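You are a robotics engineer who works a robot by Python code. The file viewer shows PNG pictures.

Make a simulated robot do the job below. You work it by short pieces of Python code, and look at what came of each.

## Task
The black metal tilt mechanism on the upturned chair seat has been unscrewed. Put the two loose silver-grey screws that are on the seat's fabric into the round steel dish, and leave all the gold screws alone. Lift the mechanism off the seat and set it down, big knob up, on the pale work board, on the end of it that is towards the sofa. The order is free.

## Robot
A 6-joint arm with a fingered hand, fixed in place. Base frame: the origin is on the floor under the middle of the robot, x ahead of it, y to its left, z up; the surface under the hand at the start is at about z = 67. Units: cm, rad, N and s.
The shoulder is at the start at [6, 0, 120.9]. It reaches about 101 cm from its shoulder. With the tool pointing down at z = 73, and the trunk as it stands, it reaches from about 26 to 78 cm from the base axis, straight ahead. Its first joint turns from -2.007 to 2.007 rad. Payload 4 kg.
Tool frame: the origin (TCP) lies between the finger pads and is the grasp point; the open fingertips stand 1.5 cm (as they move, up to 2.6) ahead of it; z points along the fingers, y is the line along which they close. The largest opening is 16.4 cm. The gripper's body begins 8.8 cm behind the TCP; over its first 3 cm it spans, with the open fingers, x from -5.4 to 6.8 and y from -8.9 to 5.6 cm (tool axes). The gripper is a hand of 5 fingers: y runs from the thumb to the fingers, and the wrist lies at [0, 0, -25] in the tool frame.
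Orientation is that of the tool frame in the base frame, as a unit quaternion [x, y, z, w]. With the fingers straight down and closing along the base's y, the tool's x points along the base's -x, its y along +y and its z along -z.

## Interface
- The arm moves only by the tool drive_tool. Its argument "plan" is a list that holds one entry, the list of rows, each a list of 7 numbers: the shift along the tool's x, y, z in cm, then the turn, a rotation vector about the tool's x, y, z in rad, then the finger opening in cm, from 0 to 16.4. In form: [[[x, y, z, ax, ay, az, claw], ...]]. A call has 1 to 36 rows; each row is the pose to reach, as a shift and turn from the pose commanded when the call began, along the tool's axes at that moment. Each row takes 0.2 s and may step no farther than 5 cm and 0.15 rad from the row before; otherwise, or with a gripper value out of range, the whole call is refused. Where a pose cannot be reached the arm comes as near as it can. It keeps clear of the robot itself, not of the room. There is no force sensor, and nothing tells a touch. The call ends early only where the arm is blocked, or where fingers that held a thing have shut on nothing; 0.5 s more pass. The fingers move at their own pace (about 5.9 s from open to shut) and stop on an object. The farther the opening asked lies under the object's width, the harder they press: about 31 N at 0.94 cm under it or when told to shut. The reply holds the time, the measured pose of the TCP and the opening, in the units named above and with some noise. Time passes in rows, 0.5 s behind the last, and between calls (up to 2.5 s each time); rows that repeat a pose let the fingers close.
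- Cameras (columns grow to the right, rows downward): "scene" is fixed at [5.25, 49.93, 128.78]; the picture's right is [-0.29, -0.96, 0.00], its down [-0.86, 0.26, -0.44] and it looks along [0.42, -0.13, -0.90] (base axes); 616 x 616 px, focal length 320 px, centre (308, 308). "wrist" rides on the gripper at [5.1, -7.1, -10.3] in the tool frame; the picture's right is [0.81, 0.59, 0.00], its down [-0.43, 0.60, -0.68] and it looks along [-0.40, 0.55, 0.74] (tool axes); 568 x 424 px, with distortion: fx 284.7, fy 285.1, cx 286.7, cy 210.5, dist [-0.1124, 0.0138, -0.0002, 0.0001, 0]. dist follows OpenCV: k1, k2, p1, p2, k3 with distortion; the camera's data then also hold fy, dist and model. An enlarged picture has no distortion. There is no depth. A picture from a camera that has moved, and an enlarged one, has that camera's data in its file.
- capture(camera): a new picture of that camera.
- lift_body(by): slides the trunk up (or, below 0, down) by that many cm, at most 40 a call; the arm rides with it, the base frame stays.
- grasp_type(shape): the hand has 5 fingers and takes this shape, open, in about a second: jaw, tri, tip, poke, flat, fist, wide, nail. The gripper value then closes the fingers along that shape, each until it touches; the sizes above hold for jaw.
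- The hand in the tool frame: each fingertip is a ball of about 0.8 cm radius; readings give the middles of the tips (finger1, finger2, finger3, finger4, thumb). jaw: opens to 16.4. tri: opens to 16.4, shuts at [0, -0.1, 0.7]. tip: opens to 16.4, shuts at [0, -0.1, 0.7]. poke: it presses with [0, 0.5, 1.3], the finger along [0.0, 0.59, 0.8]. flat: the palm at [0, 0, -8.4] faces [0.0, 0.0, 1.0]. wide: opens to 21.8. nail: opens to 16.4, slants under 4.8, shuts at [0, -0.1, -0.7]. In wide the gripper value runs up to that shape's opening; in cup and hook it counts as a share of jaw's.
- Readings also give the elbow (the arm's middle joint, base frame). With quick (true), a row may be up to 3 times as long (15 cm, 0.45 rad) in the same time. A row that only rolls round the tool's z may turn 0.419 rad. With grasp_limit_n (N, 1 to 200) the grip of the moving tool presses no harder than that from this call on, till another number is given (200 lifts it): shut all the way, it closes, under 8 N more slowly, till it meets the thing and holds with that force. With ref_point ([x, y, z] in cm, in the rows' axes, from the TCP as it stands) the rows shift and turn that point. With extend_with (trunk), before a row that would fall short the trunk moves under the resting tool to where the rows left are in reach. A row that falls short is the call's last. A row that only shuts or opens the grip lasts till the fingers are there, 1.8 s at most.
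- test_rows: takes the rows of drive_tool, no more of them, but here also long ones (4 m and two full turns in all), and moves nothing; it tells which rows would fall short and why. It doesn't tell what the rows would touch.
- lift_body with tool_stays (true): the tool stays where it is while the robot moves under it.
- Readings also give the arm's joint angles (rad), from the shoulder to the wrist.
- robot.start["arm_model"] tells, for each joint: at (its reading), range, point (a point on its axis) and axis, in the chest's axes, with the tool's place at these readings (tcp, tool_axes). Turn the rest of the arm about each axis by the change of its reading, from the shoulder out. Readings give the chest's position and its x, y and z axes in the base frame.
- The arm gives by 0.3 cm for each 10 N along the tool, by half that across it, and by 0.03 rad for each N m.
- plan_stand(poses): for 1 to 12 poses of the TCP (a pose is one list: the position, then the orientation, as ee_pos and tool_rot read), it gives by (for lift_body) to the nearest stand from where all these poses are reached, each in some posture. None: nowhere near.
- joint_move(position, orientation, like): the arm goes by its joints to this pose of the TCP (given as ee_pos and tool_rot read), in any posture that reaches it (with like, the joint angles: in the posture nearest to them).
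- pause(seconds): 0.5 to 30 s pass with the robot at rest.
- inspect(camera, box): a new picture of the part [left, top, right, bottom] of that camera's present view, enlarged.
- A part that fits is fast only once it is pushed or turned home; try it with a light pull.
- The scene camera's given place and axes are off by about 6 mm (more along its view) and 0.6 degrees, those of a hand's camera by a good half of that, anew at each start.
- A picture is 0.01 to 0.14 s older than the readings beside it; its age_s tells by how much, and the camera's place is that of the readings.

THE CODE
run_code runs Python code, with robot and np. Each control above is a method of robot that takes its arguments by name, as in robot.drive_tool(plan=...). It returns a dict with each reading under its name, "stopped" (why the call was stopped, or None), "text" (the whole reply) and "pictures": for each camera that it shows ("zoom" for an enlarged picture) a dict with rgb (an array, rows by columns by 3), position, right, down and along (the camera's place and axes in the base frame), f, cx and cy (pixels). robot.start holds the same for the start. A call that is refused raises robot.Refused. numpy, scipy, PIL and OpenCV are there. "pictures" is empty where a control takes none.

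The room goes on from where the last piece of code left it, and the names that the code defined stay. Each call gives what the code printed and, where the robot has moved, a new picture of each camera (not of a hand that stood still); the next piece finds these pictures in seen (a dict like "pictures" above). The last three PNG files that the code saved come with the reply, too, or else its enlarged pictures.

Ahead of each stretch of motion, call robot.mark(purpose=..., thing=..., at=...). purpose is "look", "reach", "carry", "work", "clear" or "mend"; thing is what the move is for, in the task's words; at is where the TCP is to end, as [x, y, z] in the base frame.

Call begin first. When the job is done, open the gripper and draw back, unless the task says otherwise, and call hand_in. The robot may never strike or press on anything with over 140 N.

Request:
begin()

```text
The code runs in /workdir/runs/start0.
time_s: 0.0
ee_pos: [24.55, 46.67, 95.11]
tool_rot: [-0.001, 1.0, -0.001, 0.0]
grip_width: 16.4
shape: jaw
fingertips: [[8.49, -2.77, 0.7], [5.32, 7.35, 0.66], [-5.3, 7.25, 0.66], [-8.6, -2.74, 0.69], [0.05, -9.01, 0.66]]
joint angles: [-1.19, 0.534, 0.0, 1.922, 0.0, 0.684, -0.382]
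elbow: [13.83, 19.69, 149.19]
trunk travel left (down, up): [-73.7, 25.3]
chest position: [0.03, 0.31, 120.84]
chest axes: [[1.0, 0.0004, -0.0004], [-0.0004, 1.0, -0.0026], [0.0004, 0.0026, 1.0]]
at 0 s; pictures: scene, wrist
```

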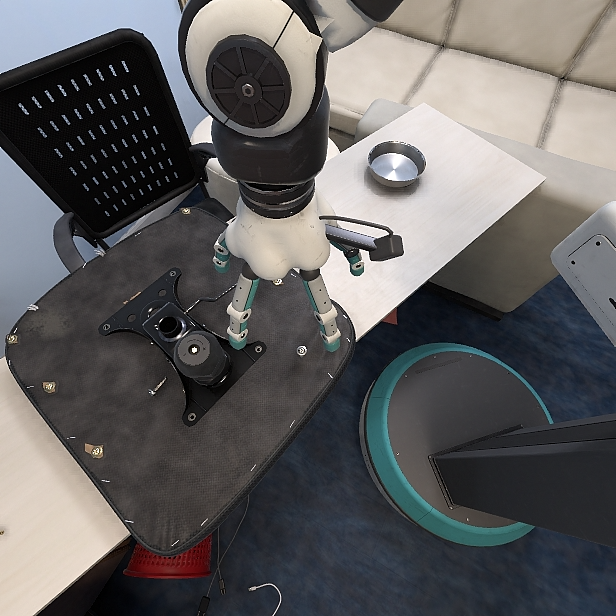

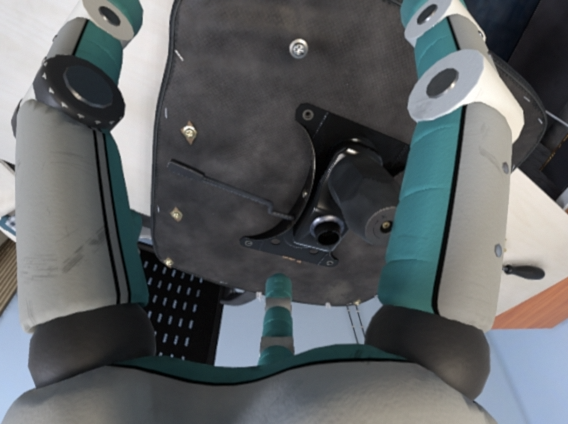

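```python
print(robot.start.keys())
print(robot.start['arm_model'])
for k,v in robot.start['pictures'].items():
    print(k,{a:b for a,b in v.items() if a!='rgb'})
r=robot.inspect(camera='scene',box=[80,240,330,450])
print({a:b for a,b in r['pictures']['zoom'].items() if a!='rgb'}, r['pictures']['zoom']['rgb'].shape)
r=robot.inspect(camera='wrist',box=[150,10,430,290])
r=robot.inspect(camera='scene',box=[310,80,560,330])
```

```text
dict_keys(['stopped', 'text', 'time_s', 'ee_pos', 'tool_rot', 'grip_width', 'shape', 'fingertips', 'joint angles', 'elbow', 'trunk travel left (down, up)', 'chest position', 'chest axes', 'pictures', 'arm_model'])
{'at': [-1.18979, 0.53459, 0.0, 1.92178, 0.00087, 0.68365, -0.38205], 'range': [[-1.95477, 1.95477], [-0.31416, 2.70526], [0.0, 0.0], [0.03491, 2.56563], [-2.86234, 2.86234], [-1.41372, 1.41372], [-3.00197, 3.00197]], 'point': [[5.96, -0.29, -9.97], [5.95, -0.32, 0.03], [7.96, 4.66, 9.16], [13.87, 19.4, 28.46], [18.04, 29.82, 20.94], [24.52, 46.03, -0.3], [24.52, 46.06, -7.3]], 'axis': [[0.0004, 0.0026, -1.0], [-0.9283, 0.3719, 0.0006], [0.0, 0.0, 0.0], [-0.9283, 0.3719, 0.0006], [0.2356, 0.5895, -0.7726], [-0.928, 0.3725, 0.0012], [0.0005, 0.0043, -1.0]], 'slides': [False, False, False, False, False, False, False], 'tcp': [24.53, 46.13, -25.3], 'tool_axes': [[-1.0, -0.0005, -0.0005], [-0.0005, 1.0, 0.0043], [0.0005, 0.0043, -1.0]]}
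scene {'position': array([  5.25,  49.93, 128.78]), 'right': array([-0.2896, -0.9572,  0.    ]), 'down': array([-0.8583,  0.2597, -0.4426]), 'along': array([ 0.4237, -0.1282, -0.8967]), 'f': 320.3, 'cx': 308.0, 'cy': 308.0, 'age_s': 0.036}
wrist {'position': array([ 19.41,  39.58, 105.6 ]), 'right': array([-8.096e-01,  5.870e-01,  7.000e-04]), 'down': array([0.4329, 0.5964, 0.6759]), 'along': array([ 0.3963,  0.5475, -0.7371]), 'f': 284.7, 'cx': 286.7, 'cy': 210.5, 'fy': 285.1, 'dist': array([-1.124e-01,  1.380e-02, -2.000e-04,  1.000e-04,  0.000e+00]), 'model': 'radial', 'age_s': 0.028}
{'position': array([  5.25,  49.93, 128.78]), 'right': array([-0.2896, -0.9572,  0.    ]), 'down': array([-0.8583,  0.2597, -0.4426]), 'along': array([ 0.4237, -0.1282, -0.8967]), 'f': 789.3, 'cx': 561.8, 'cy': 216.8, 'age_s': 0.036} (616, 616, 3)
at 0 s; pictures: 002_zoom.png, 003_zoom.png, 004_zoom.png
```

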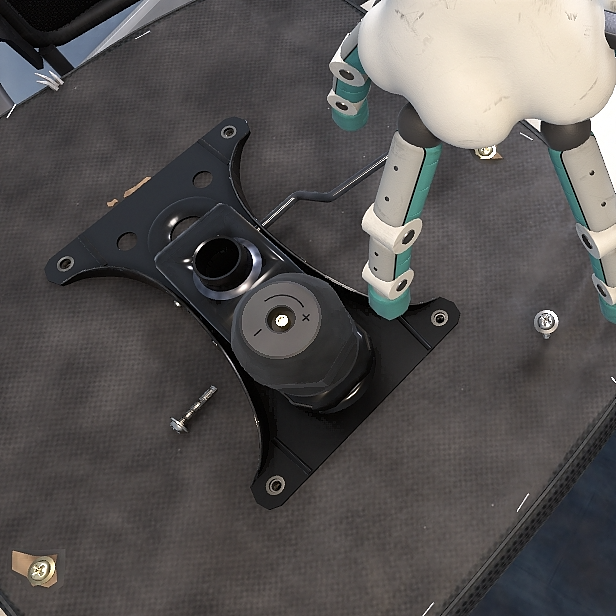

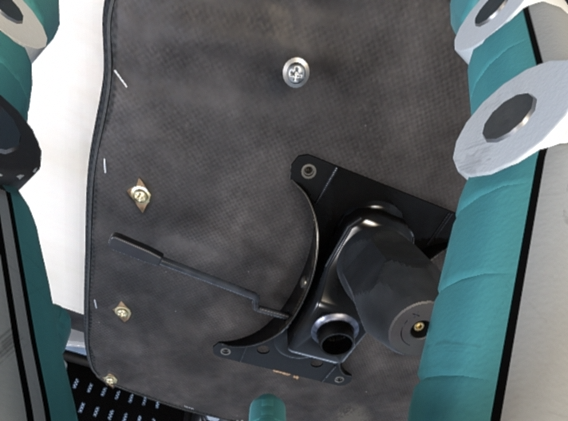

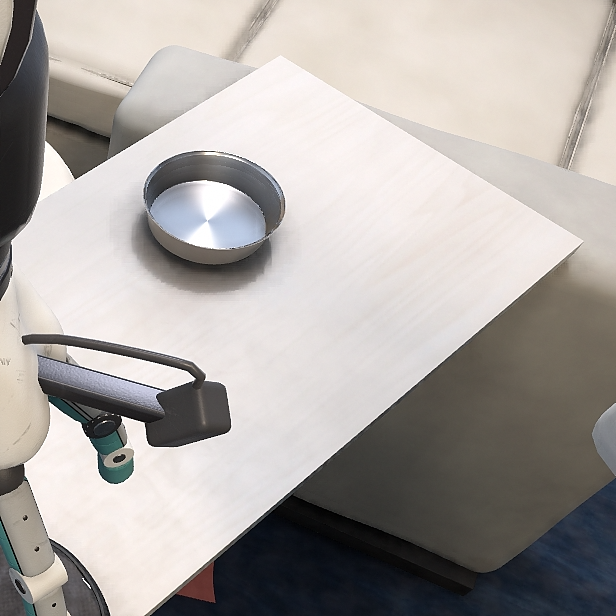

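```python
Z={}
Z['s1']=robot.inspect(camera='scene',box=[277,326,327,376])['pictures']['zoom']
Z['w1']=robot.inspect(camera='wrist',box=[268,22,328,76])['pictures']['zoom']
Z['s2']=robot.inspect(camera='scene',box=[133,361,183,411])['pictures']['zoom']
for k,v in Z.items(): print(k,{a:b for a,b in v.items() if a!='rgb'}, v['rgb'].shape)
```

```text
s1 {'position': array([  5.25,  49.93, 128.78]), 'right': array([-0.2896, -0.9572,  0.    ]), 'down': array([-0.8583,  0.2597, -0.4426]), 'along': array([ 0.4237, -0.1282, -0.8967]), 'f': 3946.5, 'cx': 381.9, 'cy': -221.8, 'age_s': 0.036} (616, 616, 3)
w1 {'position': array([ 19.41,  39.58, 105.6 ]), 'right': array([-8.096e-01,  5.870e-01,  7.000e-04]), 'down': array([0.4329, 0.5964, 0.6759]), 'along': array([ 0.3963,  0.5475, -0.7371]), 'f': 1963.3, 'cx': 201.3, 'cy': 1371.3, 'age_s': 0.028} (421, 568, 3)
s2 {'position': array([  5.25,  49.93, 128.78]), 'right': array([-0.2896, -0.9572,  0.    ]), 'down': array([-0.8583,  0.2597, -0.4426]), 'along': array([ 0.4237, -0.1282, -0.8967]), 'f': 3946.5, 'cx': 2156.0, 'cy': -653.0, 'age_s': 0.036} (616, 616, 3)
at 0 s; pictures: 005_zoom.png, 006_zoom.png, 007_zoom.png
```

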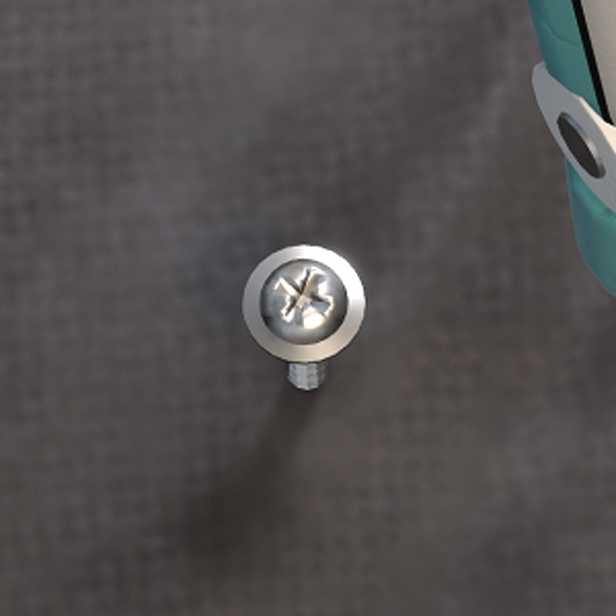

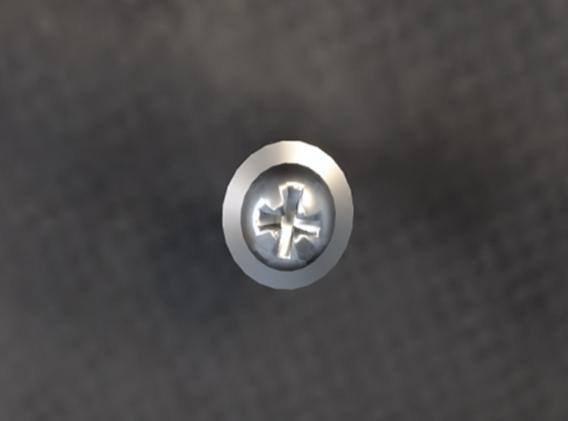

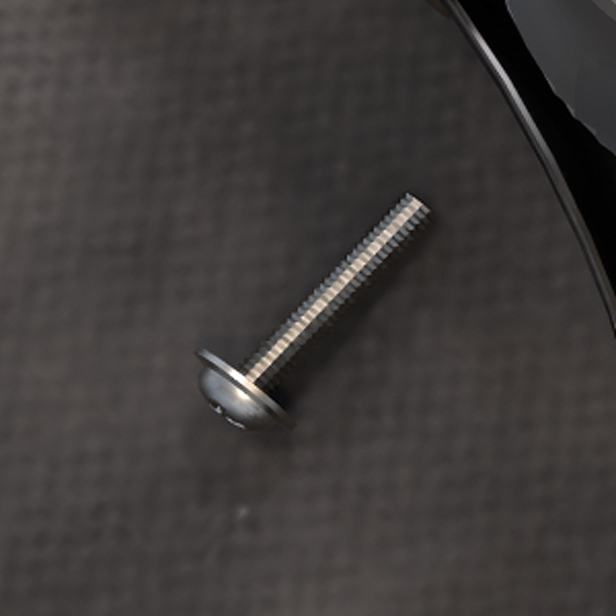

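```python
import cv2
from scipy.spatial.transform import Rotation as R
from PIL import Image
def ray(p,u,v):
    if 'dist' in p and p.get('dist') is not None:
        K=np.array([[p['f'],0,p['cx']],[0,p.get('fy',p['f']),p['cy']],[0,0,1]])
        x,y=cv2.undistortPoints(np.array([[[u,v]]],float),K,np.array(p['dist'],float))[0,0]
    else:
        x=(u-p['cx'])/p['f'];y=(v-p['cy'])/p.get('fy',p['f'])
    d=np.array(p['right'])*x+np.array(p['down'])*y+np.array(p['along'])
    return np.array(p['position'],float),d/np.linalg.norm(d)
def onz(p,u,v,z):
    o,d=ray(p,u,v);return o+d*(z-o[2])/d[2]
def tri(*obs):
    A=np.zeros((3,3));b=np.zeros(3);rs=[]
    for p,u,v in obs:
        o,d=ray(p,u,v);M=np.eye(3)-np.outer(d,d);A+=M;b+=M@o;rs.append((o,M))
    x=np.linalg.solve(A,b)
    return x.round(2),[round(float(np.linalg.norm(M@(x-o))),2) for o,M in rs]
def proj(p,X):
    d=np.array(X,float)-np.array(p['position'])
    x=d@p['right']/(d@p['along']);y=d@p['down']/(d@p['along'])
    if 'dist' in p and p.get('dist') is not None:
        k1,k2,p1,p2,k3=p['dist'];r2=x*x+y*y;s=1+k1*r2+k2*r2*r2+k3*r2**3
        x,y=x*s+2*p1*x*y+p2*(r2+2*x*x),y*s+p1*(r2+2*y*y)+2*p2*x*y
    return np.array([p['f']*x+p['cx'],p.get('fy',p['f'])*y+p['cy']])
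S0=robot.start['pictures']['scene'];W0=robot.start['pictures']['wrist']
print('screw1 head',tri((Z['s1'],304,300),(Z['w1'],288,217)))
Z['sm']=robot.inspect(camera='scene',box=[90,255,280,445])['pictures']['zoom']
Z['wm']=robot.inspect(camera='wrist',box=[225,90,425,280])['pictures']['zoom']
Z['wl']=robot.inspect(camera='wrist',box=[140,100,320,280])['pictures']['zoom']
```

```text
screw1 head (array([22.41, 45.59, 76.1 ]), [0.32, 0.32])
at 0 s; pictures: 008_zoom.png, 009_zoom.png, 010_zoom.png
```

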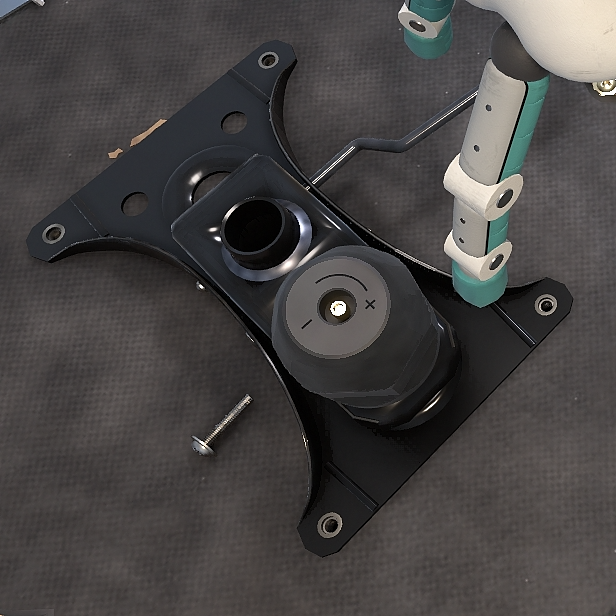

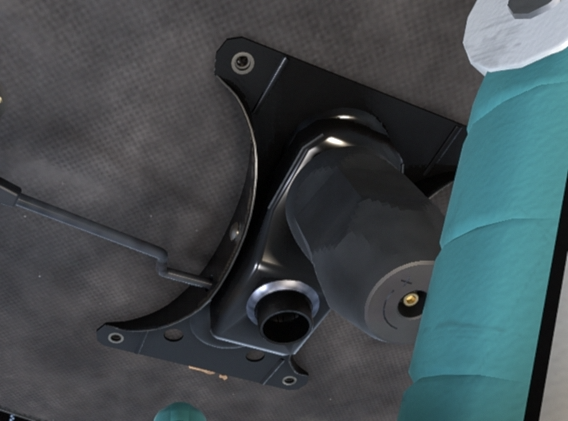

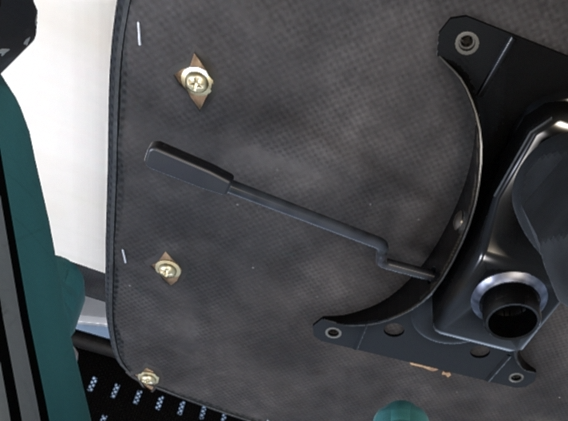

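```python
print('holeA',tri((Z['sm'],546,304),(Z['wm'],242,62)))
print('holeB',tri((Z['sm'],268,60),(Z['wm'],115,338)))
print('holeC',tri((Z['sm'],52,233),(Z['wm'],289,381)))
print('knob bolt',tri((Z['sm'],339,307),(Z['wm'],410,299)))
print('tube top',tri((Z['sm'],254,226),(Z['wm'],286,326)))
print('lever bend',tri((Z['sm'],356,143),(Z['wm'],163,270)),tri((Z['sm'],402,148),(Z['wm'],163,255)))
print('gold',tri((Z['sm'],606,84),(Z['wl'],196,82)))
print('gold far',tri((S0,186,211),(Z['wl'],148,379)))
for z in (72,73,74):
    print(z,'holeD',onz(Z['sm'],329,524,z),'s2 head',onz(Z['s2'],240,395,z+.7),'tip',onz(Z['s2'],420,202,z+.3), 's1 foot',onz(Z['s1'],307,378,z))
for z in (65,66,67,68):
    print(z,[onz(S0,u,v,z).round(1) for u,v in [(423.5,102.5),(546.5,178.5),(356,338),(325,163),(0,358),(131,536),(40,615)]])
```

```text
holeA (array([26.06, 52.91, 72.79]), [0.31, 0.31])
holeB (array([47.17, 66.29, 72.82]), [0.12, 0.12])
holeC (array([38.44, 79.41, 73.18]), [0.25, 0.25])
knob bolt (array([23.16, 60.56, 86.96]), [0.24, 0.24])
tube top (array([31.71, 65.88, 80.12]), [0.23, 0.23])
lever bend (array([38.32, 61.39, 74.66]), [0.25, 0.25]) (array([35.74, 58.42, 77.4 ]), [0.12, 0.12])
gold (array([40.15, 46.11, 71.4 ]), [0.1, 0.1])
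gold far (array([63.31, 61.48, 72.97]), [0.03, 0.03])
72 holeD [18.15884694 66.63962791 72.        ] s2 head [23.84923038 72.3501044  72.7       ] tip [26.0271903  69.79552607 72.3       ] s1 foot [22.84705916 45.77363916 72.        ]
73 holeD [17.93149845 66.3453407  73.        ] s2 head [23.51757506 71.95031652 73.7       ] tip [25.6593222  69.44379934 73.3       ] s1 foot [22.53714266 45.8468403  73.        ]
74 holeD [17.70414997 66.05105348 74.        ] s2 head [23.18591974 71.55052864 74.7       ] tip [25.2914541 69.0920726 74.3      ] s1 foot [22.22722615 45.92004145 74.        ]
65 [array([ 95.8, -16.7,  65. ]), array([ 54.6, -34.1,  65. ]), array([25.6, 33.1, 65. ]), array([78.2, 22.8, 65. ]), array([ 42.8, 104.9,  65. ]), array([ 3.8, 80.8, 65. ]), array([-2.3, 94.4, 65. ])]
66 [array([ 94.4, -15.6,  66. ]), array([ 53.8, -32.8,  66. ]), array([25.3, 33.4, 66. ]), array([77.1, 23.2, 66. ]), array([ 42.2, 104.1,  66. ]), array([ 3.8, 80.3, 66. ]), array([-2.2, 93.7, 66. ])]
67 [array([ 93. , -14.6,  67. ]), array([ 53. , -31.5,  67. ]), array([25. , 33.6, 67. ]), array([76. , 23.6, 67. ]), array([ 41.6, 103.2,  67. ]), array([ 3.9, 79.8, 67. ]), array([-2.1, 93. , 67. ])]
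68 [array([ 91.5, -13.6,  68. ]), array([ 52.3, -30.2,  68. ]), array([24.7, 33.9, 68. ]), array([74.8, 24. , 68. ]), array([ 41. , 102.3,  68. ]), array([ 3.9, 79.3, 68. ]), array([-2. , 92.3, 68. ])]
at 0 s; pictures: none, as the robot has not moved
```

```python
Z['wa']=robot.inspect(camera='wrist',box=[0,150,200,300])['pictures']['zoom']
Z['wb']=robot.inspect(camera='wrist',box=[368,130,568,340])['pictures']['zoom']
Z['sd']=robot.inspect(camera='scene',box=[355,125,440,210])['pictures']['zoom']
```

```text
at 0 s; pictures: 011_zoom.png, 012_zoom.png, 013_zoom.png
```

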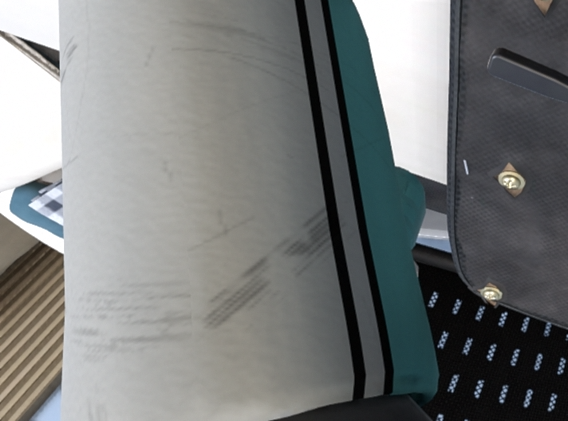

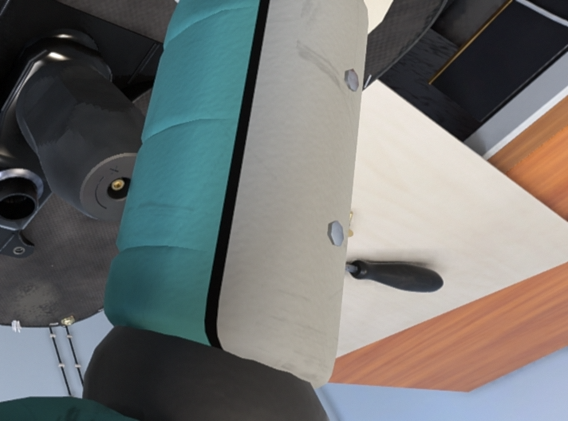

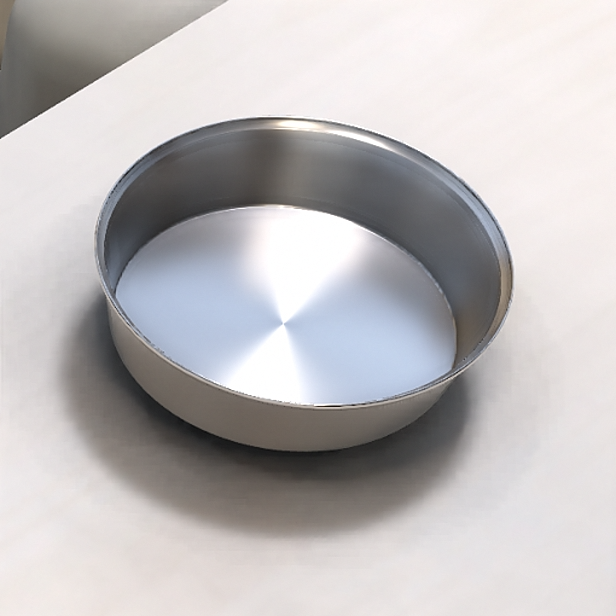

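```python
for z in (63,65,67,69):
    a=onz(S0,546.5,178.5,z);b=onz(S0,40,615,z);d=(b-a)/np.linalg.norm(b-a);n=np.array([d[1],-d[0],0])
    print(z,'dir',d.round(3),'near edge wrist',[round((onz(Z['wb'],u,v,z)-a)@n,2) for u,v in [(380,82),(567,222)]],
      'far scene',[round((onz(S0,u,v,z)-a)@n,2) for u,v in [(423.5,102.5),(325,163)]],
      'far wrist',[round((onz(Z['wa'],u,v,z)-a)@n,2) for u,v in [(420,176),(446,184)]], 
      'end',[onz(Z['wb'],u,v,z).round(1) for u,v in [(338,357),(567,262)]])
from scipy.optimize import least_squares
rim=[(96,245),(120,180),(180,135),(280,116),(380,137),(460,185),(513,275),(490,340),(430,388),(330,407),(230,392),(140,335),(105,285)]
def fitc(P):
    P=np.array(P)[:,:2];r=least_squares(lambda q:np.linalg.norm(P-q[:2],axis=1)-q[2],[*P.mean(0),5]);return r.x.round(2),np.abs(r.fun).max().round(2)
print('dish bottom ctr',onz(Z['sd'],283,323,67.2))
for z in (70,71,72,73): print(z,fitc([onz(Z['sd'],u,v,z) for u,v in rim]))
```

```text
63 dir [-0.405  0.914  0.   ] near edge wrist [np.float64(-0.75), np.float64(-0.83)] far scene [np.float64(46.16), np.float64(46.06)] far wrist [np.float64(47.18), np.float64(47.03)] end [array([ 12.2, 154.8,  63. ]), array([-19.2, 140.9,  63. ])]
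65 dir [-0.405  0.914  0.   ] near edge wrist [np.float64(-0.5), np.float64(-0.56)] far scene [np.float64(44.76), np.float64(44.66)] far wrist [np.float64(45.19), np.float64(45.05)] end [array([ 12.6, 149.4,  65. ]), array([-17.3, 136.1,  65. ])]
67 dir [-0.405  0.914  0.   ] near edge wrist [np.float64(-0.24), np.float64(-0.3)] far scene [np.float64(43.36), np.float64(43.26)] far wrist [np.float64(43.19), np.float64(43.06)] end [array([ 12.9, 144. ,  67. ]), array([-15.5, 131.4,  67. ])]
69 dir [-0.405  0.914  0.   ] near edge wrist [np.float64(0.02), np.float64(-0.04)] far scene [np.float64(41.95), np.float64(41.86)] far wrist [np.float64(41.2), np.float64(41.08)] end [array([ 13.2, 138.6,  69. ]), array([-13.7, 126.6,  69. ])]
dish bottom ctr [67.82265214  6.49737468 67.2       ]
70 (array([67.94,  6.41,  7.57]), np.float64(0.15))
71 (array([66.87,  7.15,  7.44]), np.float64(0.15))
72 (array([65.81,  7.89,  7.31]), np.float64(0.15))
73 (array([64.74,  8.63,  7.18]), np.float64(0.15))
at 0 s; pictures: none, as the robot has not moved
```

```python
st=robot.start
def pose(r): return np.array(r['ee_pos'],float),R.from_quat(r['tool_rot'])
def tips(r):
    p,q=pose(r);return p+q.apply(np.array(r['fingertips']))
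def overlay(p,pts,name,rad=None,scale=1):
    im=np.ascontiguousarray(p['rgb'].copy())
    if scale!=1: im=cv2.resize(im,None,fx=scale,fy=scale,interpolation=cv2.INTER_CUBIC)
    for X in pts:
        u=proj(p,X)*scale
        dd=(np.array(X)-p['position'])@p['along']
        if dd<=0 or np.abs(u).max()>5000: continue
        cv2.circle(im,tuple(int(round(a)) for a in u),2,(255,0,0),-1)
        if rad: cv2.circle(im,tuple(int(round(a)) for a in u),int(rad*p['f']*scale/dd),(255,255,0),1)
    Image.fromarray(im).save(name)
Z['sh']=robot.inspect(camera='scene',box=[200,200,380,380])['pictures']['zoom']
overlay(Z['sh'],tips(st),'a.png',.8)
Z['wf']=robot.inspect(camera='wrist',box=[228,250,328,325])['pictures']['zoom']
overlay(Z['wf'],tips(st),'b.png',.8)
print(onz(Z['w1'],288,217,76.1),onz(Z['s1'],304,300,76.1))
DOWN=R.from_quat([0,1,0,0])
def yawR(deg): return R.from_euler('z',deg,degrees=True)*DOWN
def rows_from(cur,poses):
    p0,q0=pose(cur);out=[]
    for p,q,g in poses:
        out.append([*map(float,q0.inv().apply(np.array(p)-p0)),*map(float,(q0.inv()*q).as_rotvec()),float(g)])
    return out
def show(r):
    print('stopped',r['stopped'],'t',r['time_s'],'pos',r['ee_pos'],'rot',r['tool_rot'],'grip',r['grip_width'],'\n tips',r['fingertips'],'\n joints',r['joint angles'],'chest',r['chest position'])
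for y in (0,-30,-60): print(y,robot.plan_stand(poses=[[67.9,6.4,72,*yawR(y).as_quat()],[22.4,45.6,75.8,*yawR(0).as_quat()],[24.6,71,73,*yawR(y+40).as_quat()]])['text'])
```

```text
[22.16714277 45.37297237 76.1       ] [22.67359967 45.79550591 76.1       ]
0 by: None
-30 by: None
-60 by: None
at 0 s; pictures: scene, wrist, a.png, b.png
```

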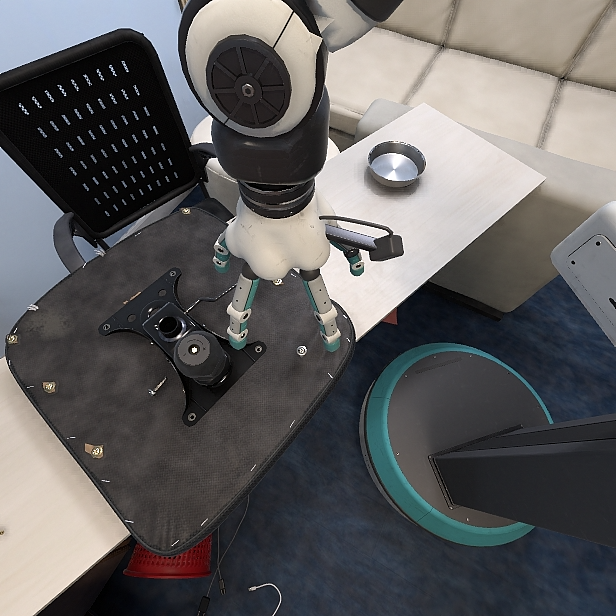

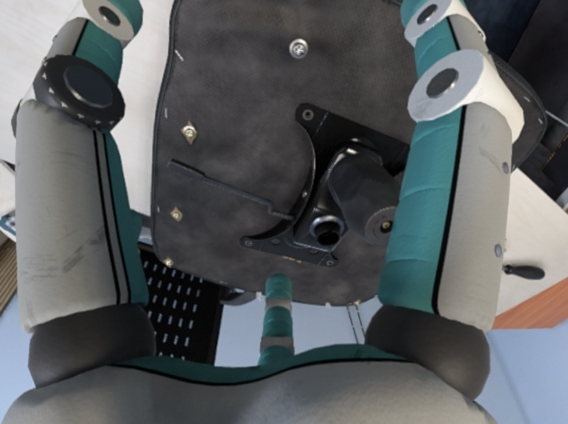

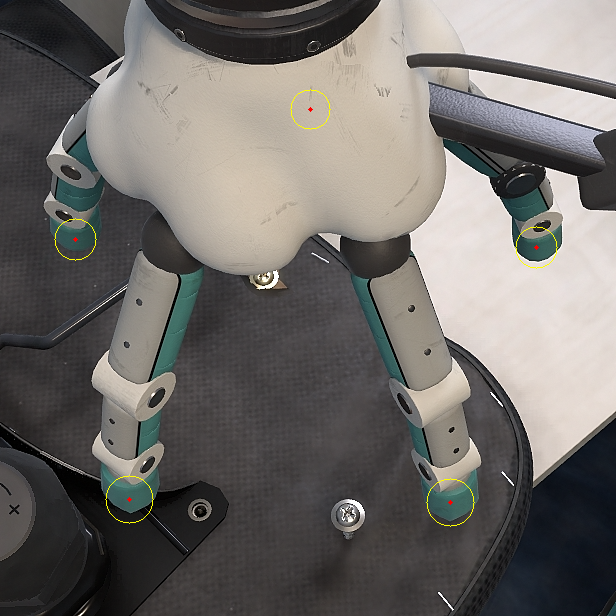

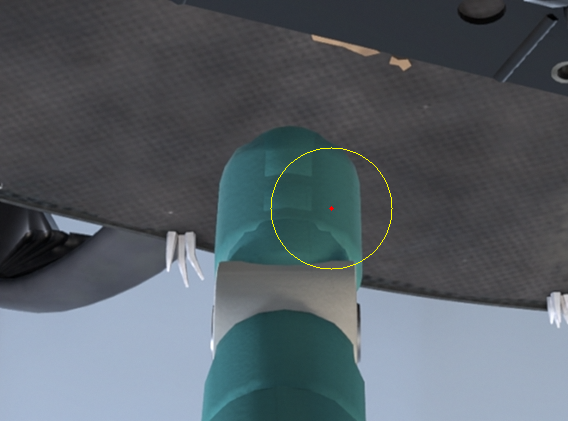

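```python
for P in ([67.9,6.4,72],[22.4,45.6,75.8],[24.6,71,73],[24.6,71,78],[23.5,61,82],[23.5,61,95],[57,-9,77]):
    print(P,robot.plan_stand(poses=[[*P,*yawR(0).as_quat()]])['text'])
    print('   ',robot.test_rows(plan=[rows_from(st,[(P,yawR(0),5)])])['text'])
```

```text
[67.9, 6.4, 72] by: -20.0
    every row is in reach
fingertips at the last pose, as now bent (base frame): [[59.4, 3.5, 71.4], [62.6, 13.6, 71.4], [73.2, 13.5, 71.4], [76.4, 3.4, 71.4], [67.8, -2.8, 71.4]]
[22.4, 45.6, 75.8] by: 0.0
    every row is in reach
fingertips at the last pose, as now bent (base frame): [[13.9, 42.7, 75.3], [17.1, 52.8, 75.3], [27.7, 52.8, 75.3], [30.9, 42.7, 75.3], [22.4, 36.5, 75.3]]
[24.6, 71, 73] by: None
    would fall short: row 1 (row 1: the arm is stretched; short by 0.9 cm and 0.0 rad; the last pose is in reach with the trunk moved by -5.0 cm; with extend_with the robot looks for a place from which the rows are in reach)
fingertips at the last pose, as now bent (base frame): [[16.2, 68.1, 72.5], [19.4, 78.2, 72.6], [30.0, 78.2, 72.6], [33.2, 68.1, 72.5], [24.6, 61.9, 72.5]]
[24.6, 71, 78] by: None
    every row is in reach
fingertips at the last pose, as now bent (base frame): [[16.2, 68.1, 77.5], [19.4, 78.2, 77.6], [30.0, 78.2, 77.6], [33.2, 68.1, 77.5], [24.6, 61.9, 77.5]]
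[23.5, 61, 82] by: -10.0
    every row is in reach
fingertips at the last pose, as now bent (base frame): [[15.0, 58.1, 81.5], [18.2, 68.2, 81.5], [28.8, 68.2, 81.5], [32.0, 58.1, 81.5], [23.5, 51.9, 81.5]]
[23.5, 61, 95] by: 0.0
    every row is in reach
fingertips at the last pose, as now bent (base frame): [[15.0, 58.1, 94.5], [18.2, 68.2, 94.5], [28.8, 68.2, 94.5], [32.0, 58.1, 94.5], [23.5, 51.9, 94.5]]
[57, -9, 77] by: 0.0
    every row is in reach
fingertips at the last pose, as now bent (base frame): [[48.4, -11.9, 76.4], [51.6, -1.8, 76.4], [62.2, -1.9, 76.4], [65.4, -12.0, 76.4], [56.9, -18.1, 76.4]]
at 0 s; pictures: scene, wrist
```

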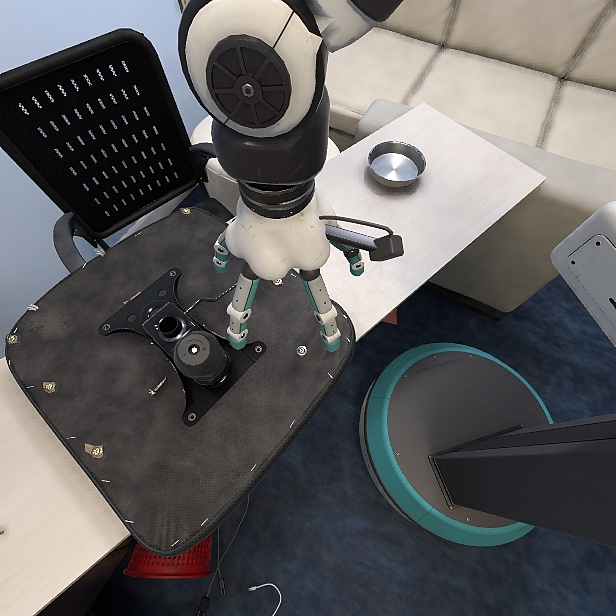

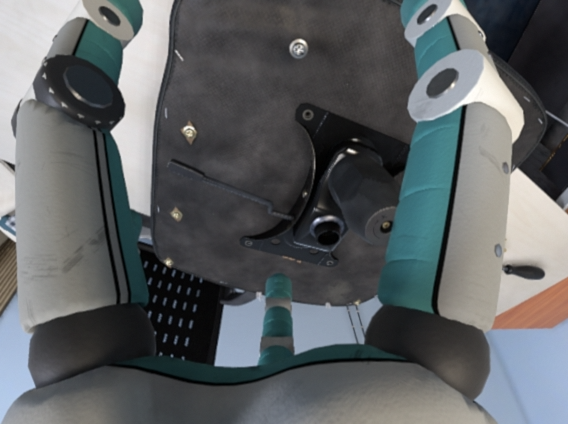

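```python
robot.mark(purpose='reach',thing='standing silver-grey screw',at=[22.1,45.6,75.8])
r=robot.lift_body(by=-10);show(r);cur=r
W1=robot.capture(camera='wrist');r1=W1;W1=W1['pictures']['wrist']
print(r1.keys())
Z['w1b']=robot.inspect(camera='wrist',box=[int(a) for a in (*(proj(W1,[22.1,45.5,76.1])-[40,30]),*(proj(W1,[22.1,45.5,76.1])+[40,30]))])['pictures']['zoom']
Z['wm1']=robot.inspect(camera='wrist',box=[215,150,435,370])['pictures']['zoom']
Z['sh1']=robot.inspect(camera='scene',box=[200,240,380,420])['pictures']['zoom']
```

```text
stopped None t 1.8 pos [24.59, 46.61, 85.24] rot [-0.001, 1.0, -0.001, 0.0] grip 16.4 
 tips [[8.49, -2.77, 0.7], [5.32, 7.35, 0.66], [-5.3, 7.25, 0.66], [-8.6, -2.74, 0.69], [0.05, -9.01, 0.66]] 
 joints [-1.19, 0.534, 0.0, 1.92, 0.0, 0.686, -0.382] chest [0.1, 0.34, 110.81]
dict_keys(['stopped', 'text', 'taken', 'pictures'])
at 2 s; pictures: scene, wrist, 037_zoom.png, 038_zoom.png, 039_zoom.png
```

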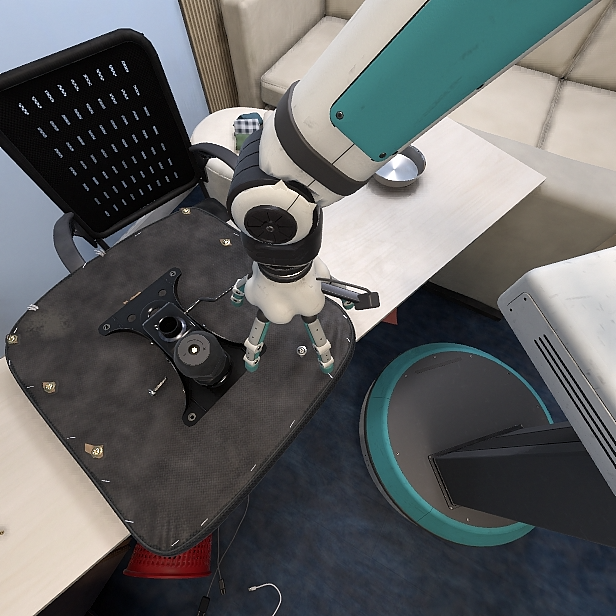

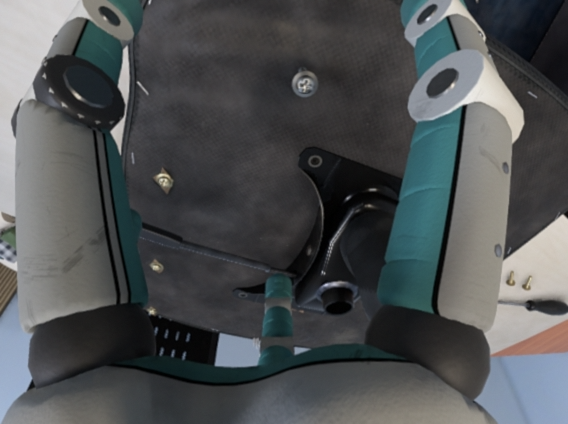

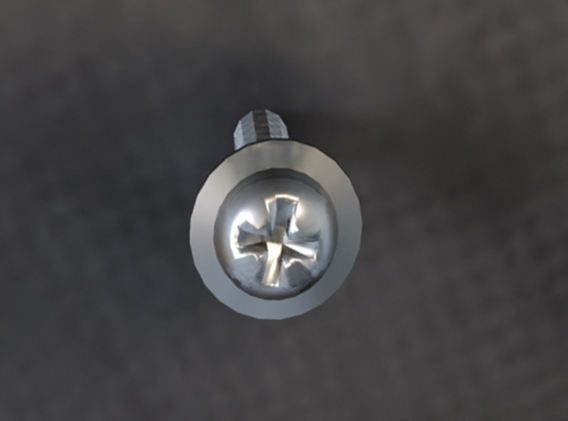

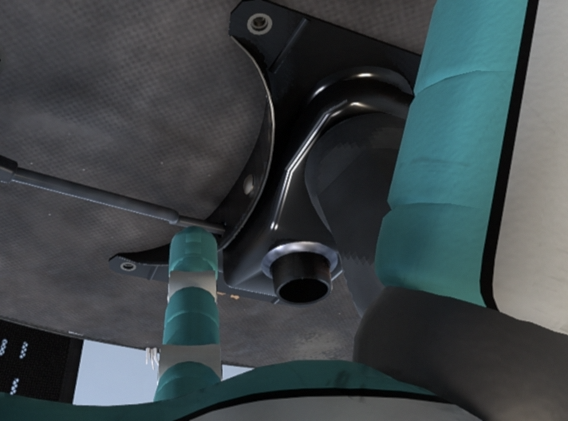

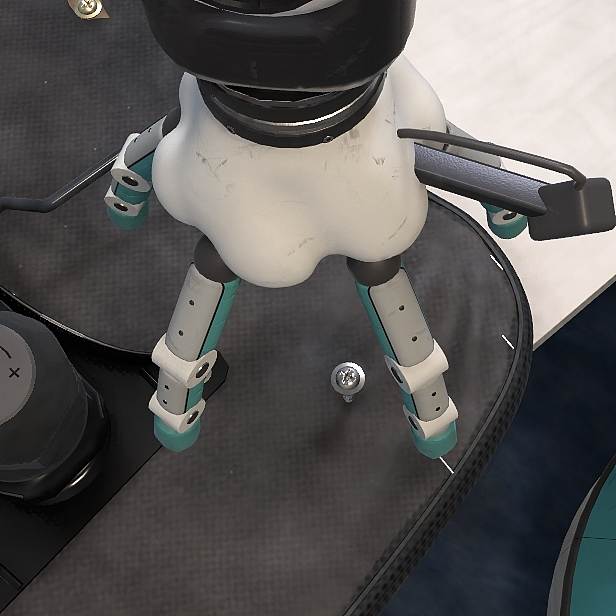

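```python
Z['S0']=S0;Z['W0']=W0;Z['W1']=W1
OBS={'s1':[('s1',304,303),('w1',288,215),('w1b',276,229)],
'A':[('sm',546,304),('wm',242,62),('wm1',259,24)],
'B':[('sm',268,60),('wm',115,338),('wm1',128,266)],
'C':[('sm',52,233),('wm',289,381)],
'bolt':[('sm',339,307),('wm',410,299)],
'tube':[('sm',254,226),('wm',286,326),('wm1',303,291)],
'g1':[('sm',606,84),('wl',196,82),('W1',164,181)],
'g2':[('sh1',86,5),('wl',167,269),('W1',156,266)],
'g3':[('S0',186,211),('wl',148,379),('W1',151,311)]}
t0=tips(st);t1=tips(cur)
KN=[('wf',290,192,t0[2],.12),('sh',131,492,t0[1],.15),('sh',450,497,t0[0],.15),('sh',73,233,t0[2],.15),('sh',539,241,t0[4],.15),
('sh1',177,432,t1[1],.15),('sh1',435,438,t1[0],.15),('sh1',127,212,t1[2],.15),('sh1',508,220,t1[4],.15)]
def isscene(p): return abs(p['position'][2]-128.78)<.01 and abs(p['position'][0]-5.25)<.01
CAL=np.zeros(12)
def cor(p,c=None):
    c=CAL if c is None else c
    e=c[:6] if isscene(p) else c[6:12]
    M=np.array([p['right'],p['down'],p['along']]).T
    M2=M@R.from_rotvec(e[3:]).as_matrix()
    q=dict(p);q['position']=np.array(p['position'])+M@e[:3];q['right'],q['down'],q['along']=M2.T
    return q
def ba():
    global CAL,LM
    names=list(OBS);x0=np.concatenate([CAL]+[tri(*[(cor(Z[k]),u,v) for k,u,v in OBS[n]])[0] for n in names])
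    sig=np.array([.4,.4,.7,.007,.007,.007,.25,.25,.4,.004,.004,.004])
    def f(x):
        res=list(x[:12]/sig);C={}
        def g(k):
            if k not in C:C[k]=cor(Z[k],x[:12])
            return C[k]
        for i,n in enumerate(names):
            X=x[12+3*i:15+3*i]
            for k,u,v in OBS[n]:
                o,d=ray(g(k),u,v);e=np.cross(d,X-o);res+=list(e/(.04+.0015*np.linalg.norm(X-o)))
        for k,u,v,X,s in KN:
            o,d=ray(g(k),u,v);res+=list(np.cross(d,X-o)/s)
        return np.array(res)
    s=least_squares(f,x0,x_scale=np.r_[sig,np.ones(len(x0)-12)]);CAL=s.x[:12]
    cov=np.linalg.inv(s.jac.T@s.jac);sd=np.sqrt(np.diag(cov))
    LM={n:s.x[12+3*i:15+3*i] for i,n in enumerate(names)}
    print('cal',CAL.round(3),'cost',round(s.cost,1))
    for i,n in enumerate(names):print(n,LM[n].round(2),sd[12+3*i:15+3*i].round(2))
ba()
for k,w in (('s1',122),('w1',131),('w1b',172)):
    p=cor(Z[k]);print(k,w/p['f']*((LM['s1']-p['position'])@p['along']))
print('foot',tri((cor(Z['s1']),307,372),(cor(Z['w1b']),261,137)))
```

```text
cal [-0.075  0.147  0.067 -0.003  0.002 -0.004  0.409  0.278  0.458 -0.002
  0.001  0.001] cost 6.7
s1 [22.05 45.91 76.93] [0.13 0.12 0.41]
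A [25.53 52.97 74.01] [0.15 0.16 0.34]
B [45.88 65.96 74.01] [0.31 0.27 0.33]
C [37.64 78.92 74.03] [0.32 0.44 0.48]
bolt [22.83 60.52 87.4 ] [0.13 0.18 0.26]
tube [31.09 65.66 80.85] [0.17 0.21 0.24]
g1 [38.38 46.34 73.95] [0.3  0.13 0.4 ]
g2 [50.95 54.49 73.75] [0.39 0.2  0.36]
g3 [61.43 61.23 74.24] [0.51 0.27 0.38]
s1 1.6717906256028683
w1 1.6782830561537212
w1b 1.6643630408304206
foot (array([22.07, 45.93, 73.85]), [0.04, 0.04])
at 2 s; pictures: none, as the robot has not moved
```

```python
from scipy.spatial.transform import Slerp
from scipy.interpolate import BSpline
def ease(t): return t*t*(3-2*t)
def path(cur,ctrl,q1,g1,n,g0=None,rot_span=(0,1),g_span=(0,1)):
    p0,q0=pose(cur);P=np.array([p0]+[np.array(c,float) for c in ctrl]);k=min(2,len(P)-1)
    kn=np.r_[[0]*k,np.linspace(0,1,len(P)-k+1),[1]*k];S=BSpline(kn,P,k)(np.linspace(0,1,600))
    L=np.r_[0,np.cumsum(np.linalg.norm(np.diff(S,axis=0),axis=1))]
    g0=cur['grip_width'] if g0 is None else g0
    rv=(q0.inv()*q1).as_rotvec();out=[]
    for i in range(1,n+1):
        t=i/n;s=ease(t)*L[-1]
        p=np.array([np.interp(s,L,S[:,j]) for j in range(3)])
        a=ease(np.clip((t-rot_span[0])/(rot_span[1]-rot_span[0]),0,1));b=np.clip((t-g_span[0])/(g_span[1]-g_span[0]),0,1)
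        out.append((p,q0*R.from_rotvec(rv*a),float(np.clip(g0+(g1-g0)*b,0,16.4))))
    return out
def go(poses,**kw):
    global cur
    r=robot.drive_tool(plan=[rows_from(cur,poses)],**kw);cur=r;show(r);return r
def zoomat(cam,X,hw,hh=None):
    p=cor(robot.capture(camera=cam)['pictures'][cam]);u=proj(p,X);hh=hh or (hw if cam=='scene' else hw*.75)
    H,Wd=p['rgb'].shape[:2];u=np.clip(u,[hw,hh],[Wd-hw,H-hh])
    return robot.inspect(camera=cam,box=[int(u[0]-hw),int(u[1]-hh),int(u[0]+hw),int(u[1]+hh)])['pictures']['zoom']
r=go(path(cur,[[22.05,45.9,82],[22.05,45.9,77.3]],yawR(0),4.0,23,g_span=(0,.9)))
Z['w2']=zoomat('wrist',LM['s1'],120)
Z['sh2']=zoomat('scene',LM['s1'],50)
overlay(cor(Z['w2']),[*tips(cur),LM['s1']],'a.png',.8)
overlay(cor(Z['sh2']),[*tips(cur),LM['s1']],'b.png',.8)
```

```text
stopped None t 7.9 pos [22.0, 45.75, 77.34] rot [-0.001, 1.0, -0.001, 0.0] grip 3.97 
 tips [[2.66, -0.92, 0.74], [1.72, 2.36, 0.65], [-1.64, 2.32, 0.73], [-2.7, -0.88, 0.67], [-0.06, -2.77, 0.68]] 
 joints [-1.232, 0.679, 0.0, 1.951, 0.002, 0.51, -0.34] chest [0.09, 0.35, 110.81]
at 8 s; pictures: scene, wrist, a.png, b.png
```

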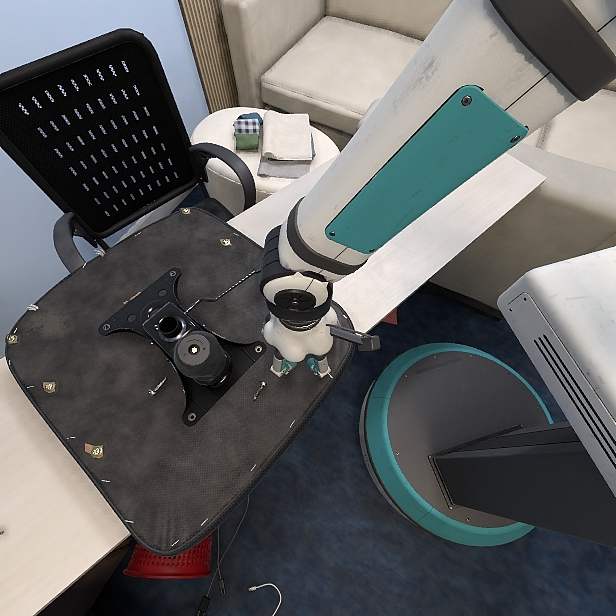

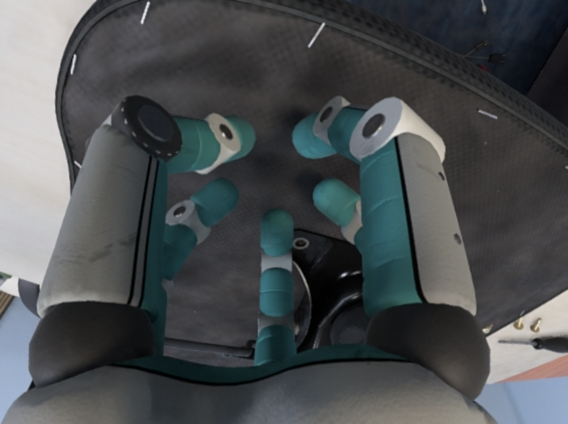

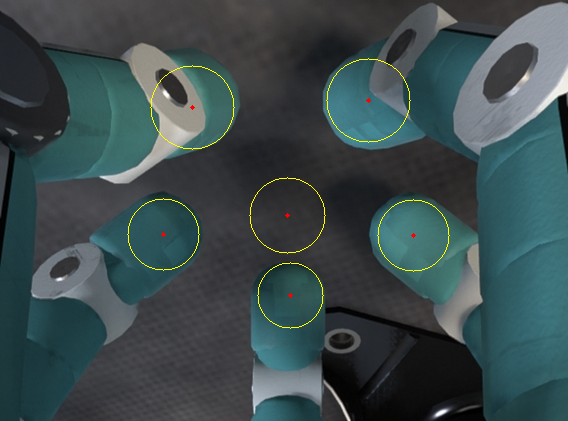

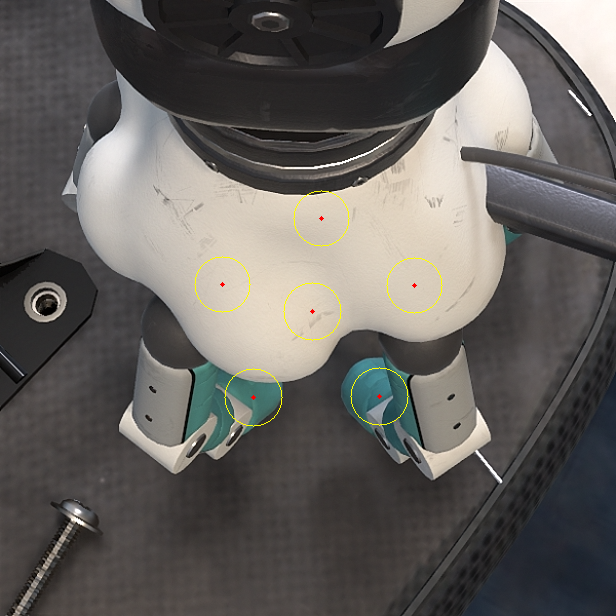

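```python
t2=tips(cur)
KN+=[('w2',368,97,t2[0],.08),('w2',410,234,t2[1],.08),('w2',289,297,t2[2],.08),('w2',163,230,t2[3],.08),('w2',194,98,t2[4],.08)]
Z['s1b']=robot.inspect(camera='scene',box=[234,365,284,415])['pictures']['zoom']
Z['s2b']=robot.inspect(camera='scene',box=[133,361,183,411])['pictures']['zoom']
Z['sm2']=robot.inspect(camera='scene',box=[90,240,320,470])['pictures']['zoom']
```

```text
at 8 s; pictures: 047_zoom.png, 048_zoom.png, 049_zoom.png
```

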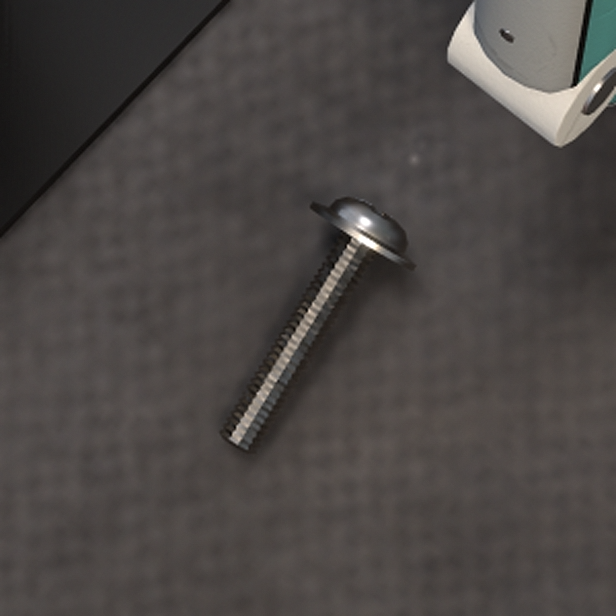

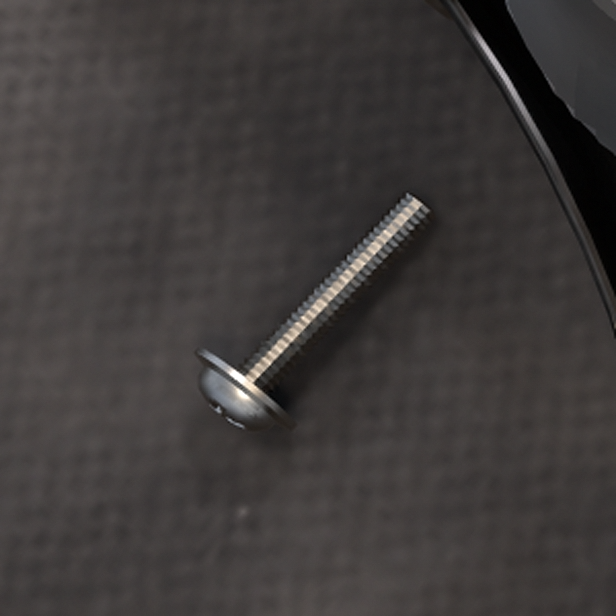

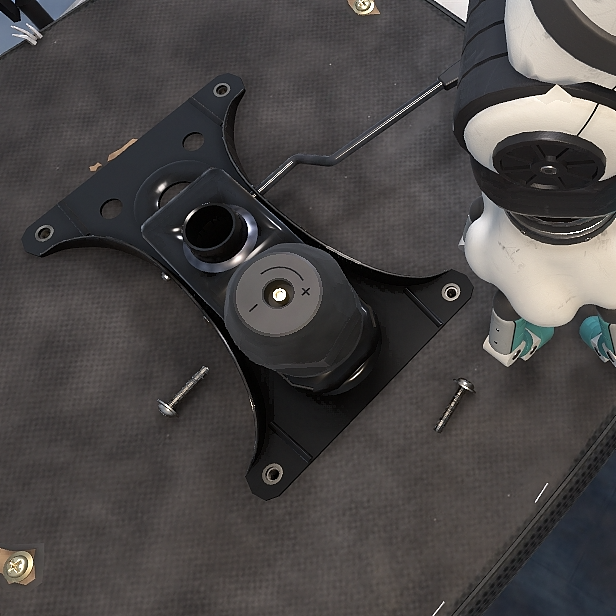

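```python
OBS['A'].append(('w2',342,341))
ba()
print('s1 head',onz(cor(Z['s1b']),363,236,74.4),'tip',onz(cor(Z['s1b']),236,441,73.9))
print('s2 head',onz(cor(Z['s2b']),246,389,74.4),'tip',onz(cor(Z['s2b']),420,202,73.9))
D=onz(cor(Z['sm']),329,524,LM['A'][2]);print('D',D)
def bright(p,name,g=.5,box=None,scale=2):
    im=p['rgb'].astype(float)/255
    if box: im=im[box[1]:box[3],box[0]:box[2]]
    im=(np.clip(im*1.6,0,1)**g*255).astype(np.uint8)
    Image.fromarray(cv2.resize(im,None,fx=scale,fy=scale,interpolation=cv2.INTER_CUBIC)).save(name)
Z['sk']=robot.inspect(camera='scene',box=[140,295,250,405])['pictures']['zoom']
bright(Z['sk'],'a.png',scale=1.5);bright(Z['wm'],'b.png');bright(Z['wm1'],'c.png')
```

```text
cal [-0.029  0.078  0.023 -0.005  0.    -0.003  0.385  0.343  0.464 -0.001
  0.003  0.001] cost 12.4
s1 [22.06 45.95 76.89] [0.1  0.1  0.36]
A [25.55 53.17 73.65] [0.1  0.13 0.19]
B [45.9  66.03 73.96] [0.3  0.26 0.31]
C [37.66 79.05 73.95] [0.3  0.43 0.45]
bolt [22.83 60.56 87.41] [0.11 0.17 0.22]
tube [31.1  65.72 80.85] [0.14 0.2  0.21]
g1 [38.36 46.37 73.96] [0.29 0.12 0.39]
g2 [50.94 54.54 73.72] [0.38 0.19 0.35]
g3 [61.46 61.3  74.18] [0.5  0.25 0.36]
s1 head [18.99182984 53.59714233 74.4       ] tip [16.91174238 55.90968401 73.9       ]
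s2 head [22.90704646 71.59487195 74.4       ] tip [24.99730957 69.25177194 73.9       ]
D [17.38135383 66.17077217 73.65383312]
at 8 s; pictures: a.png, b.png, c.png
```

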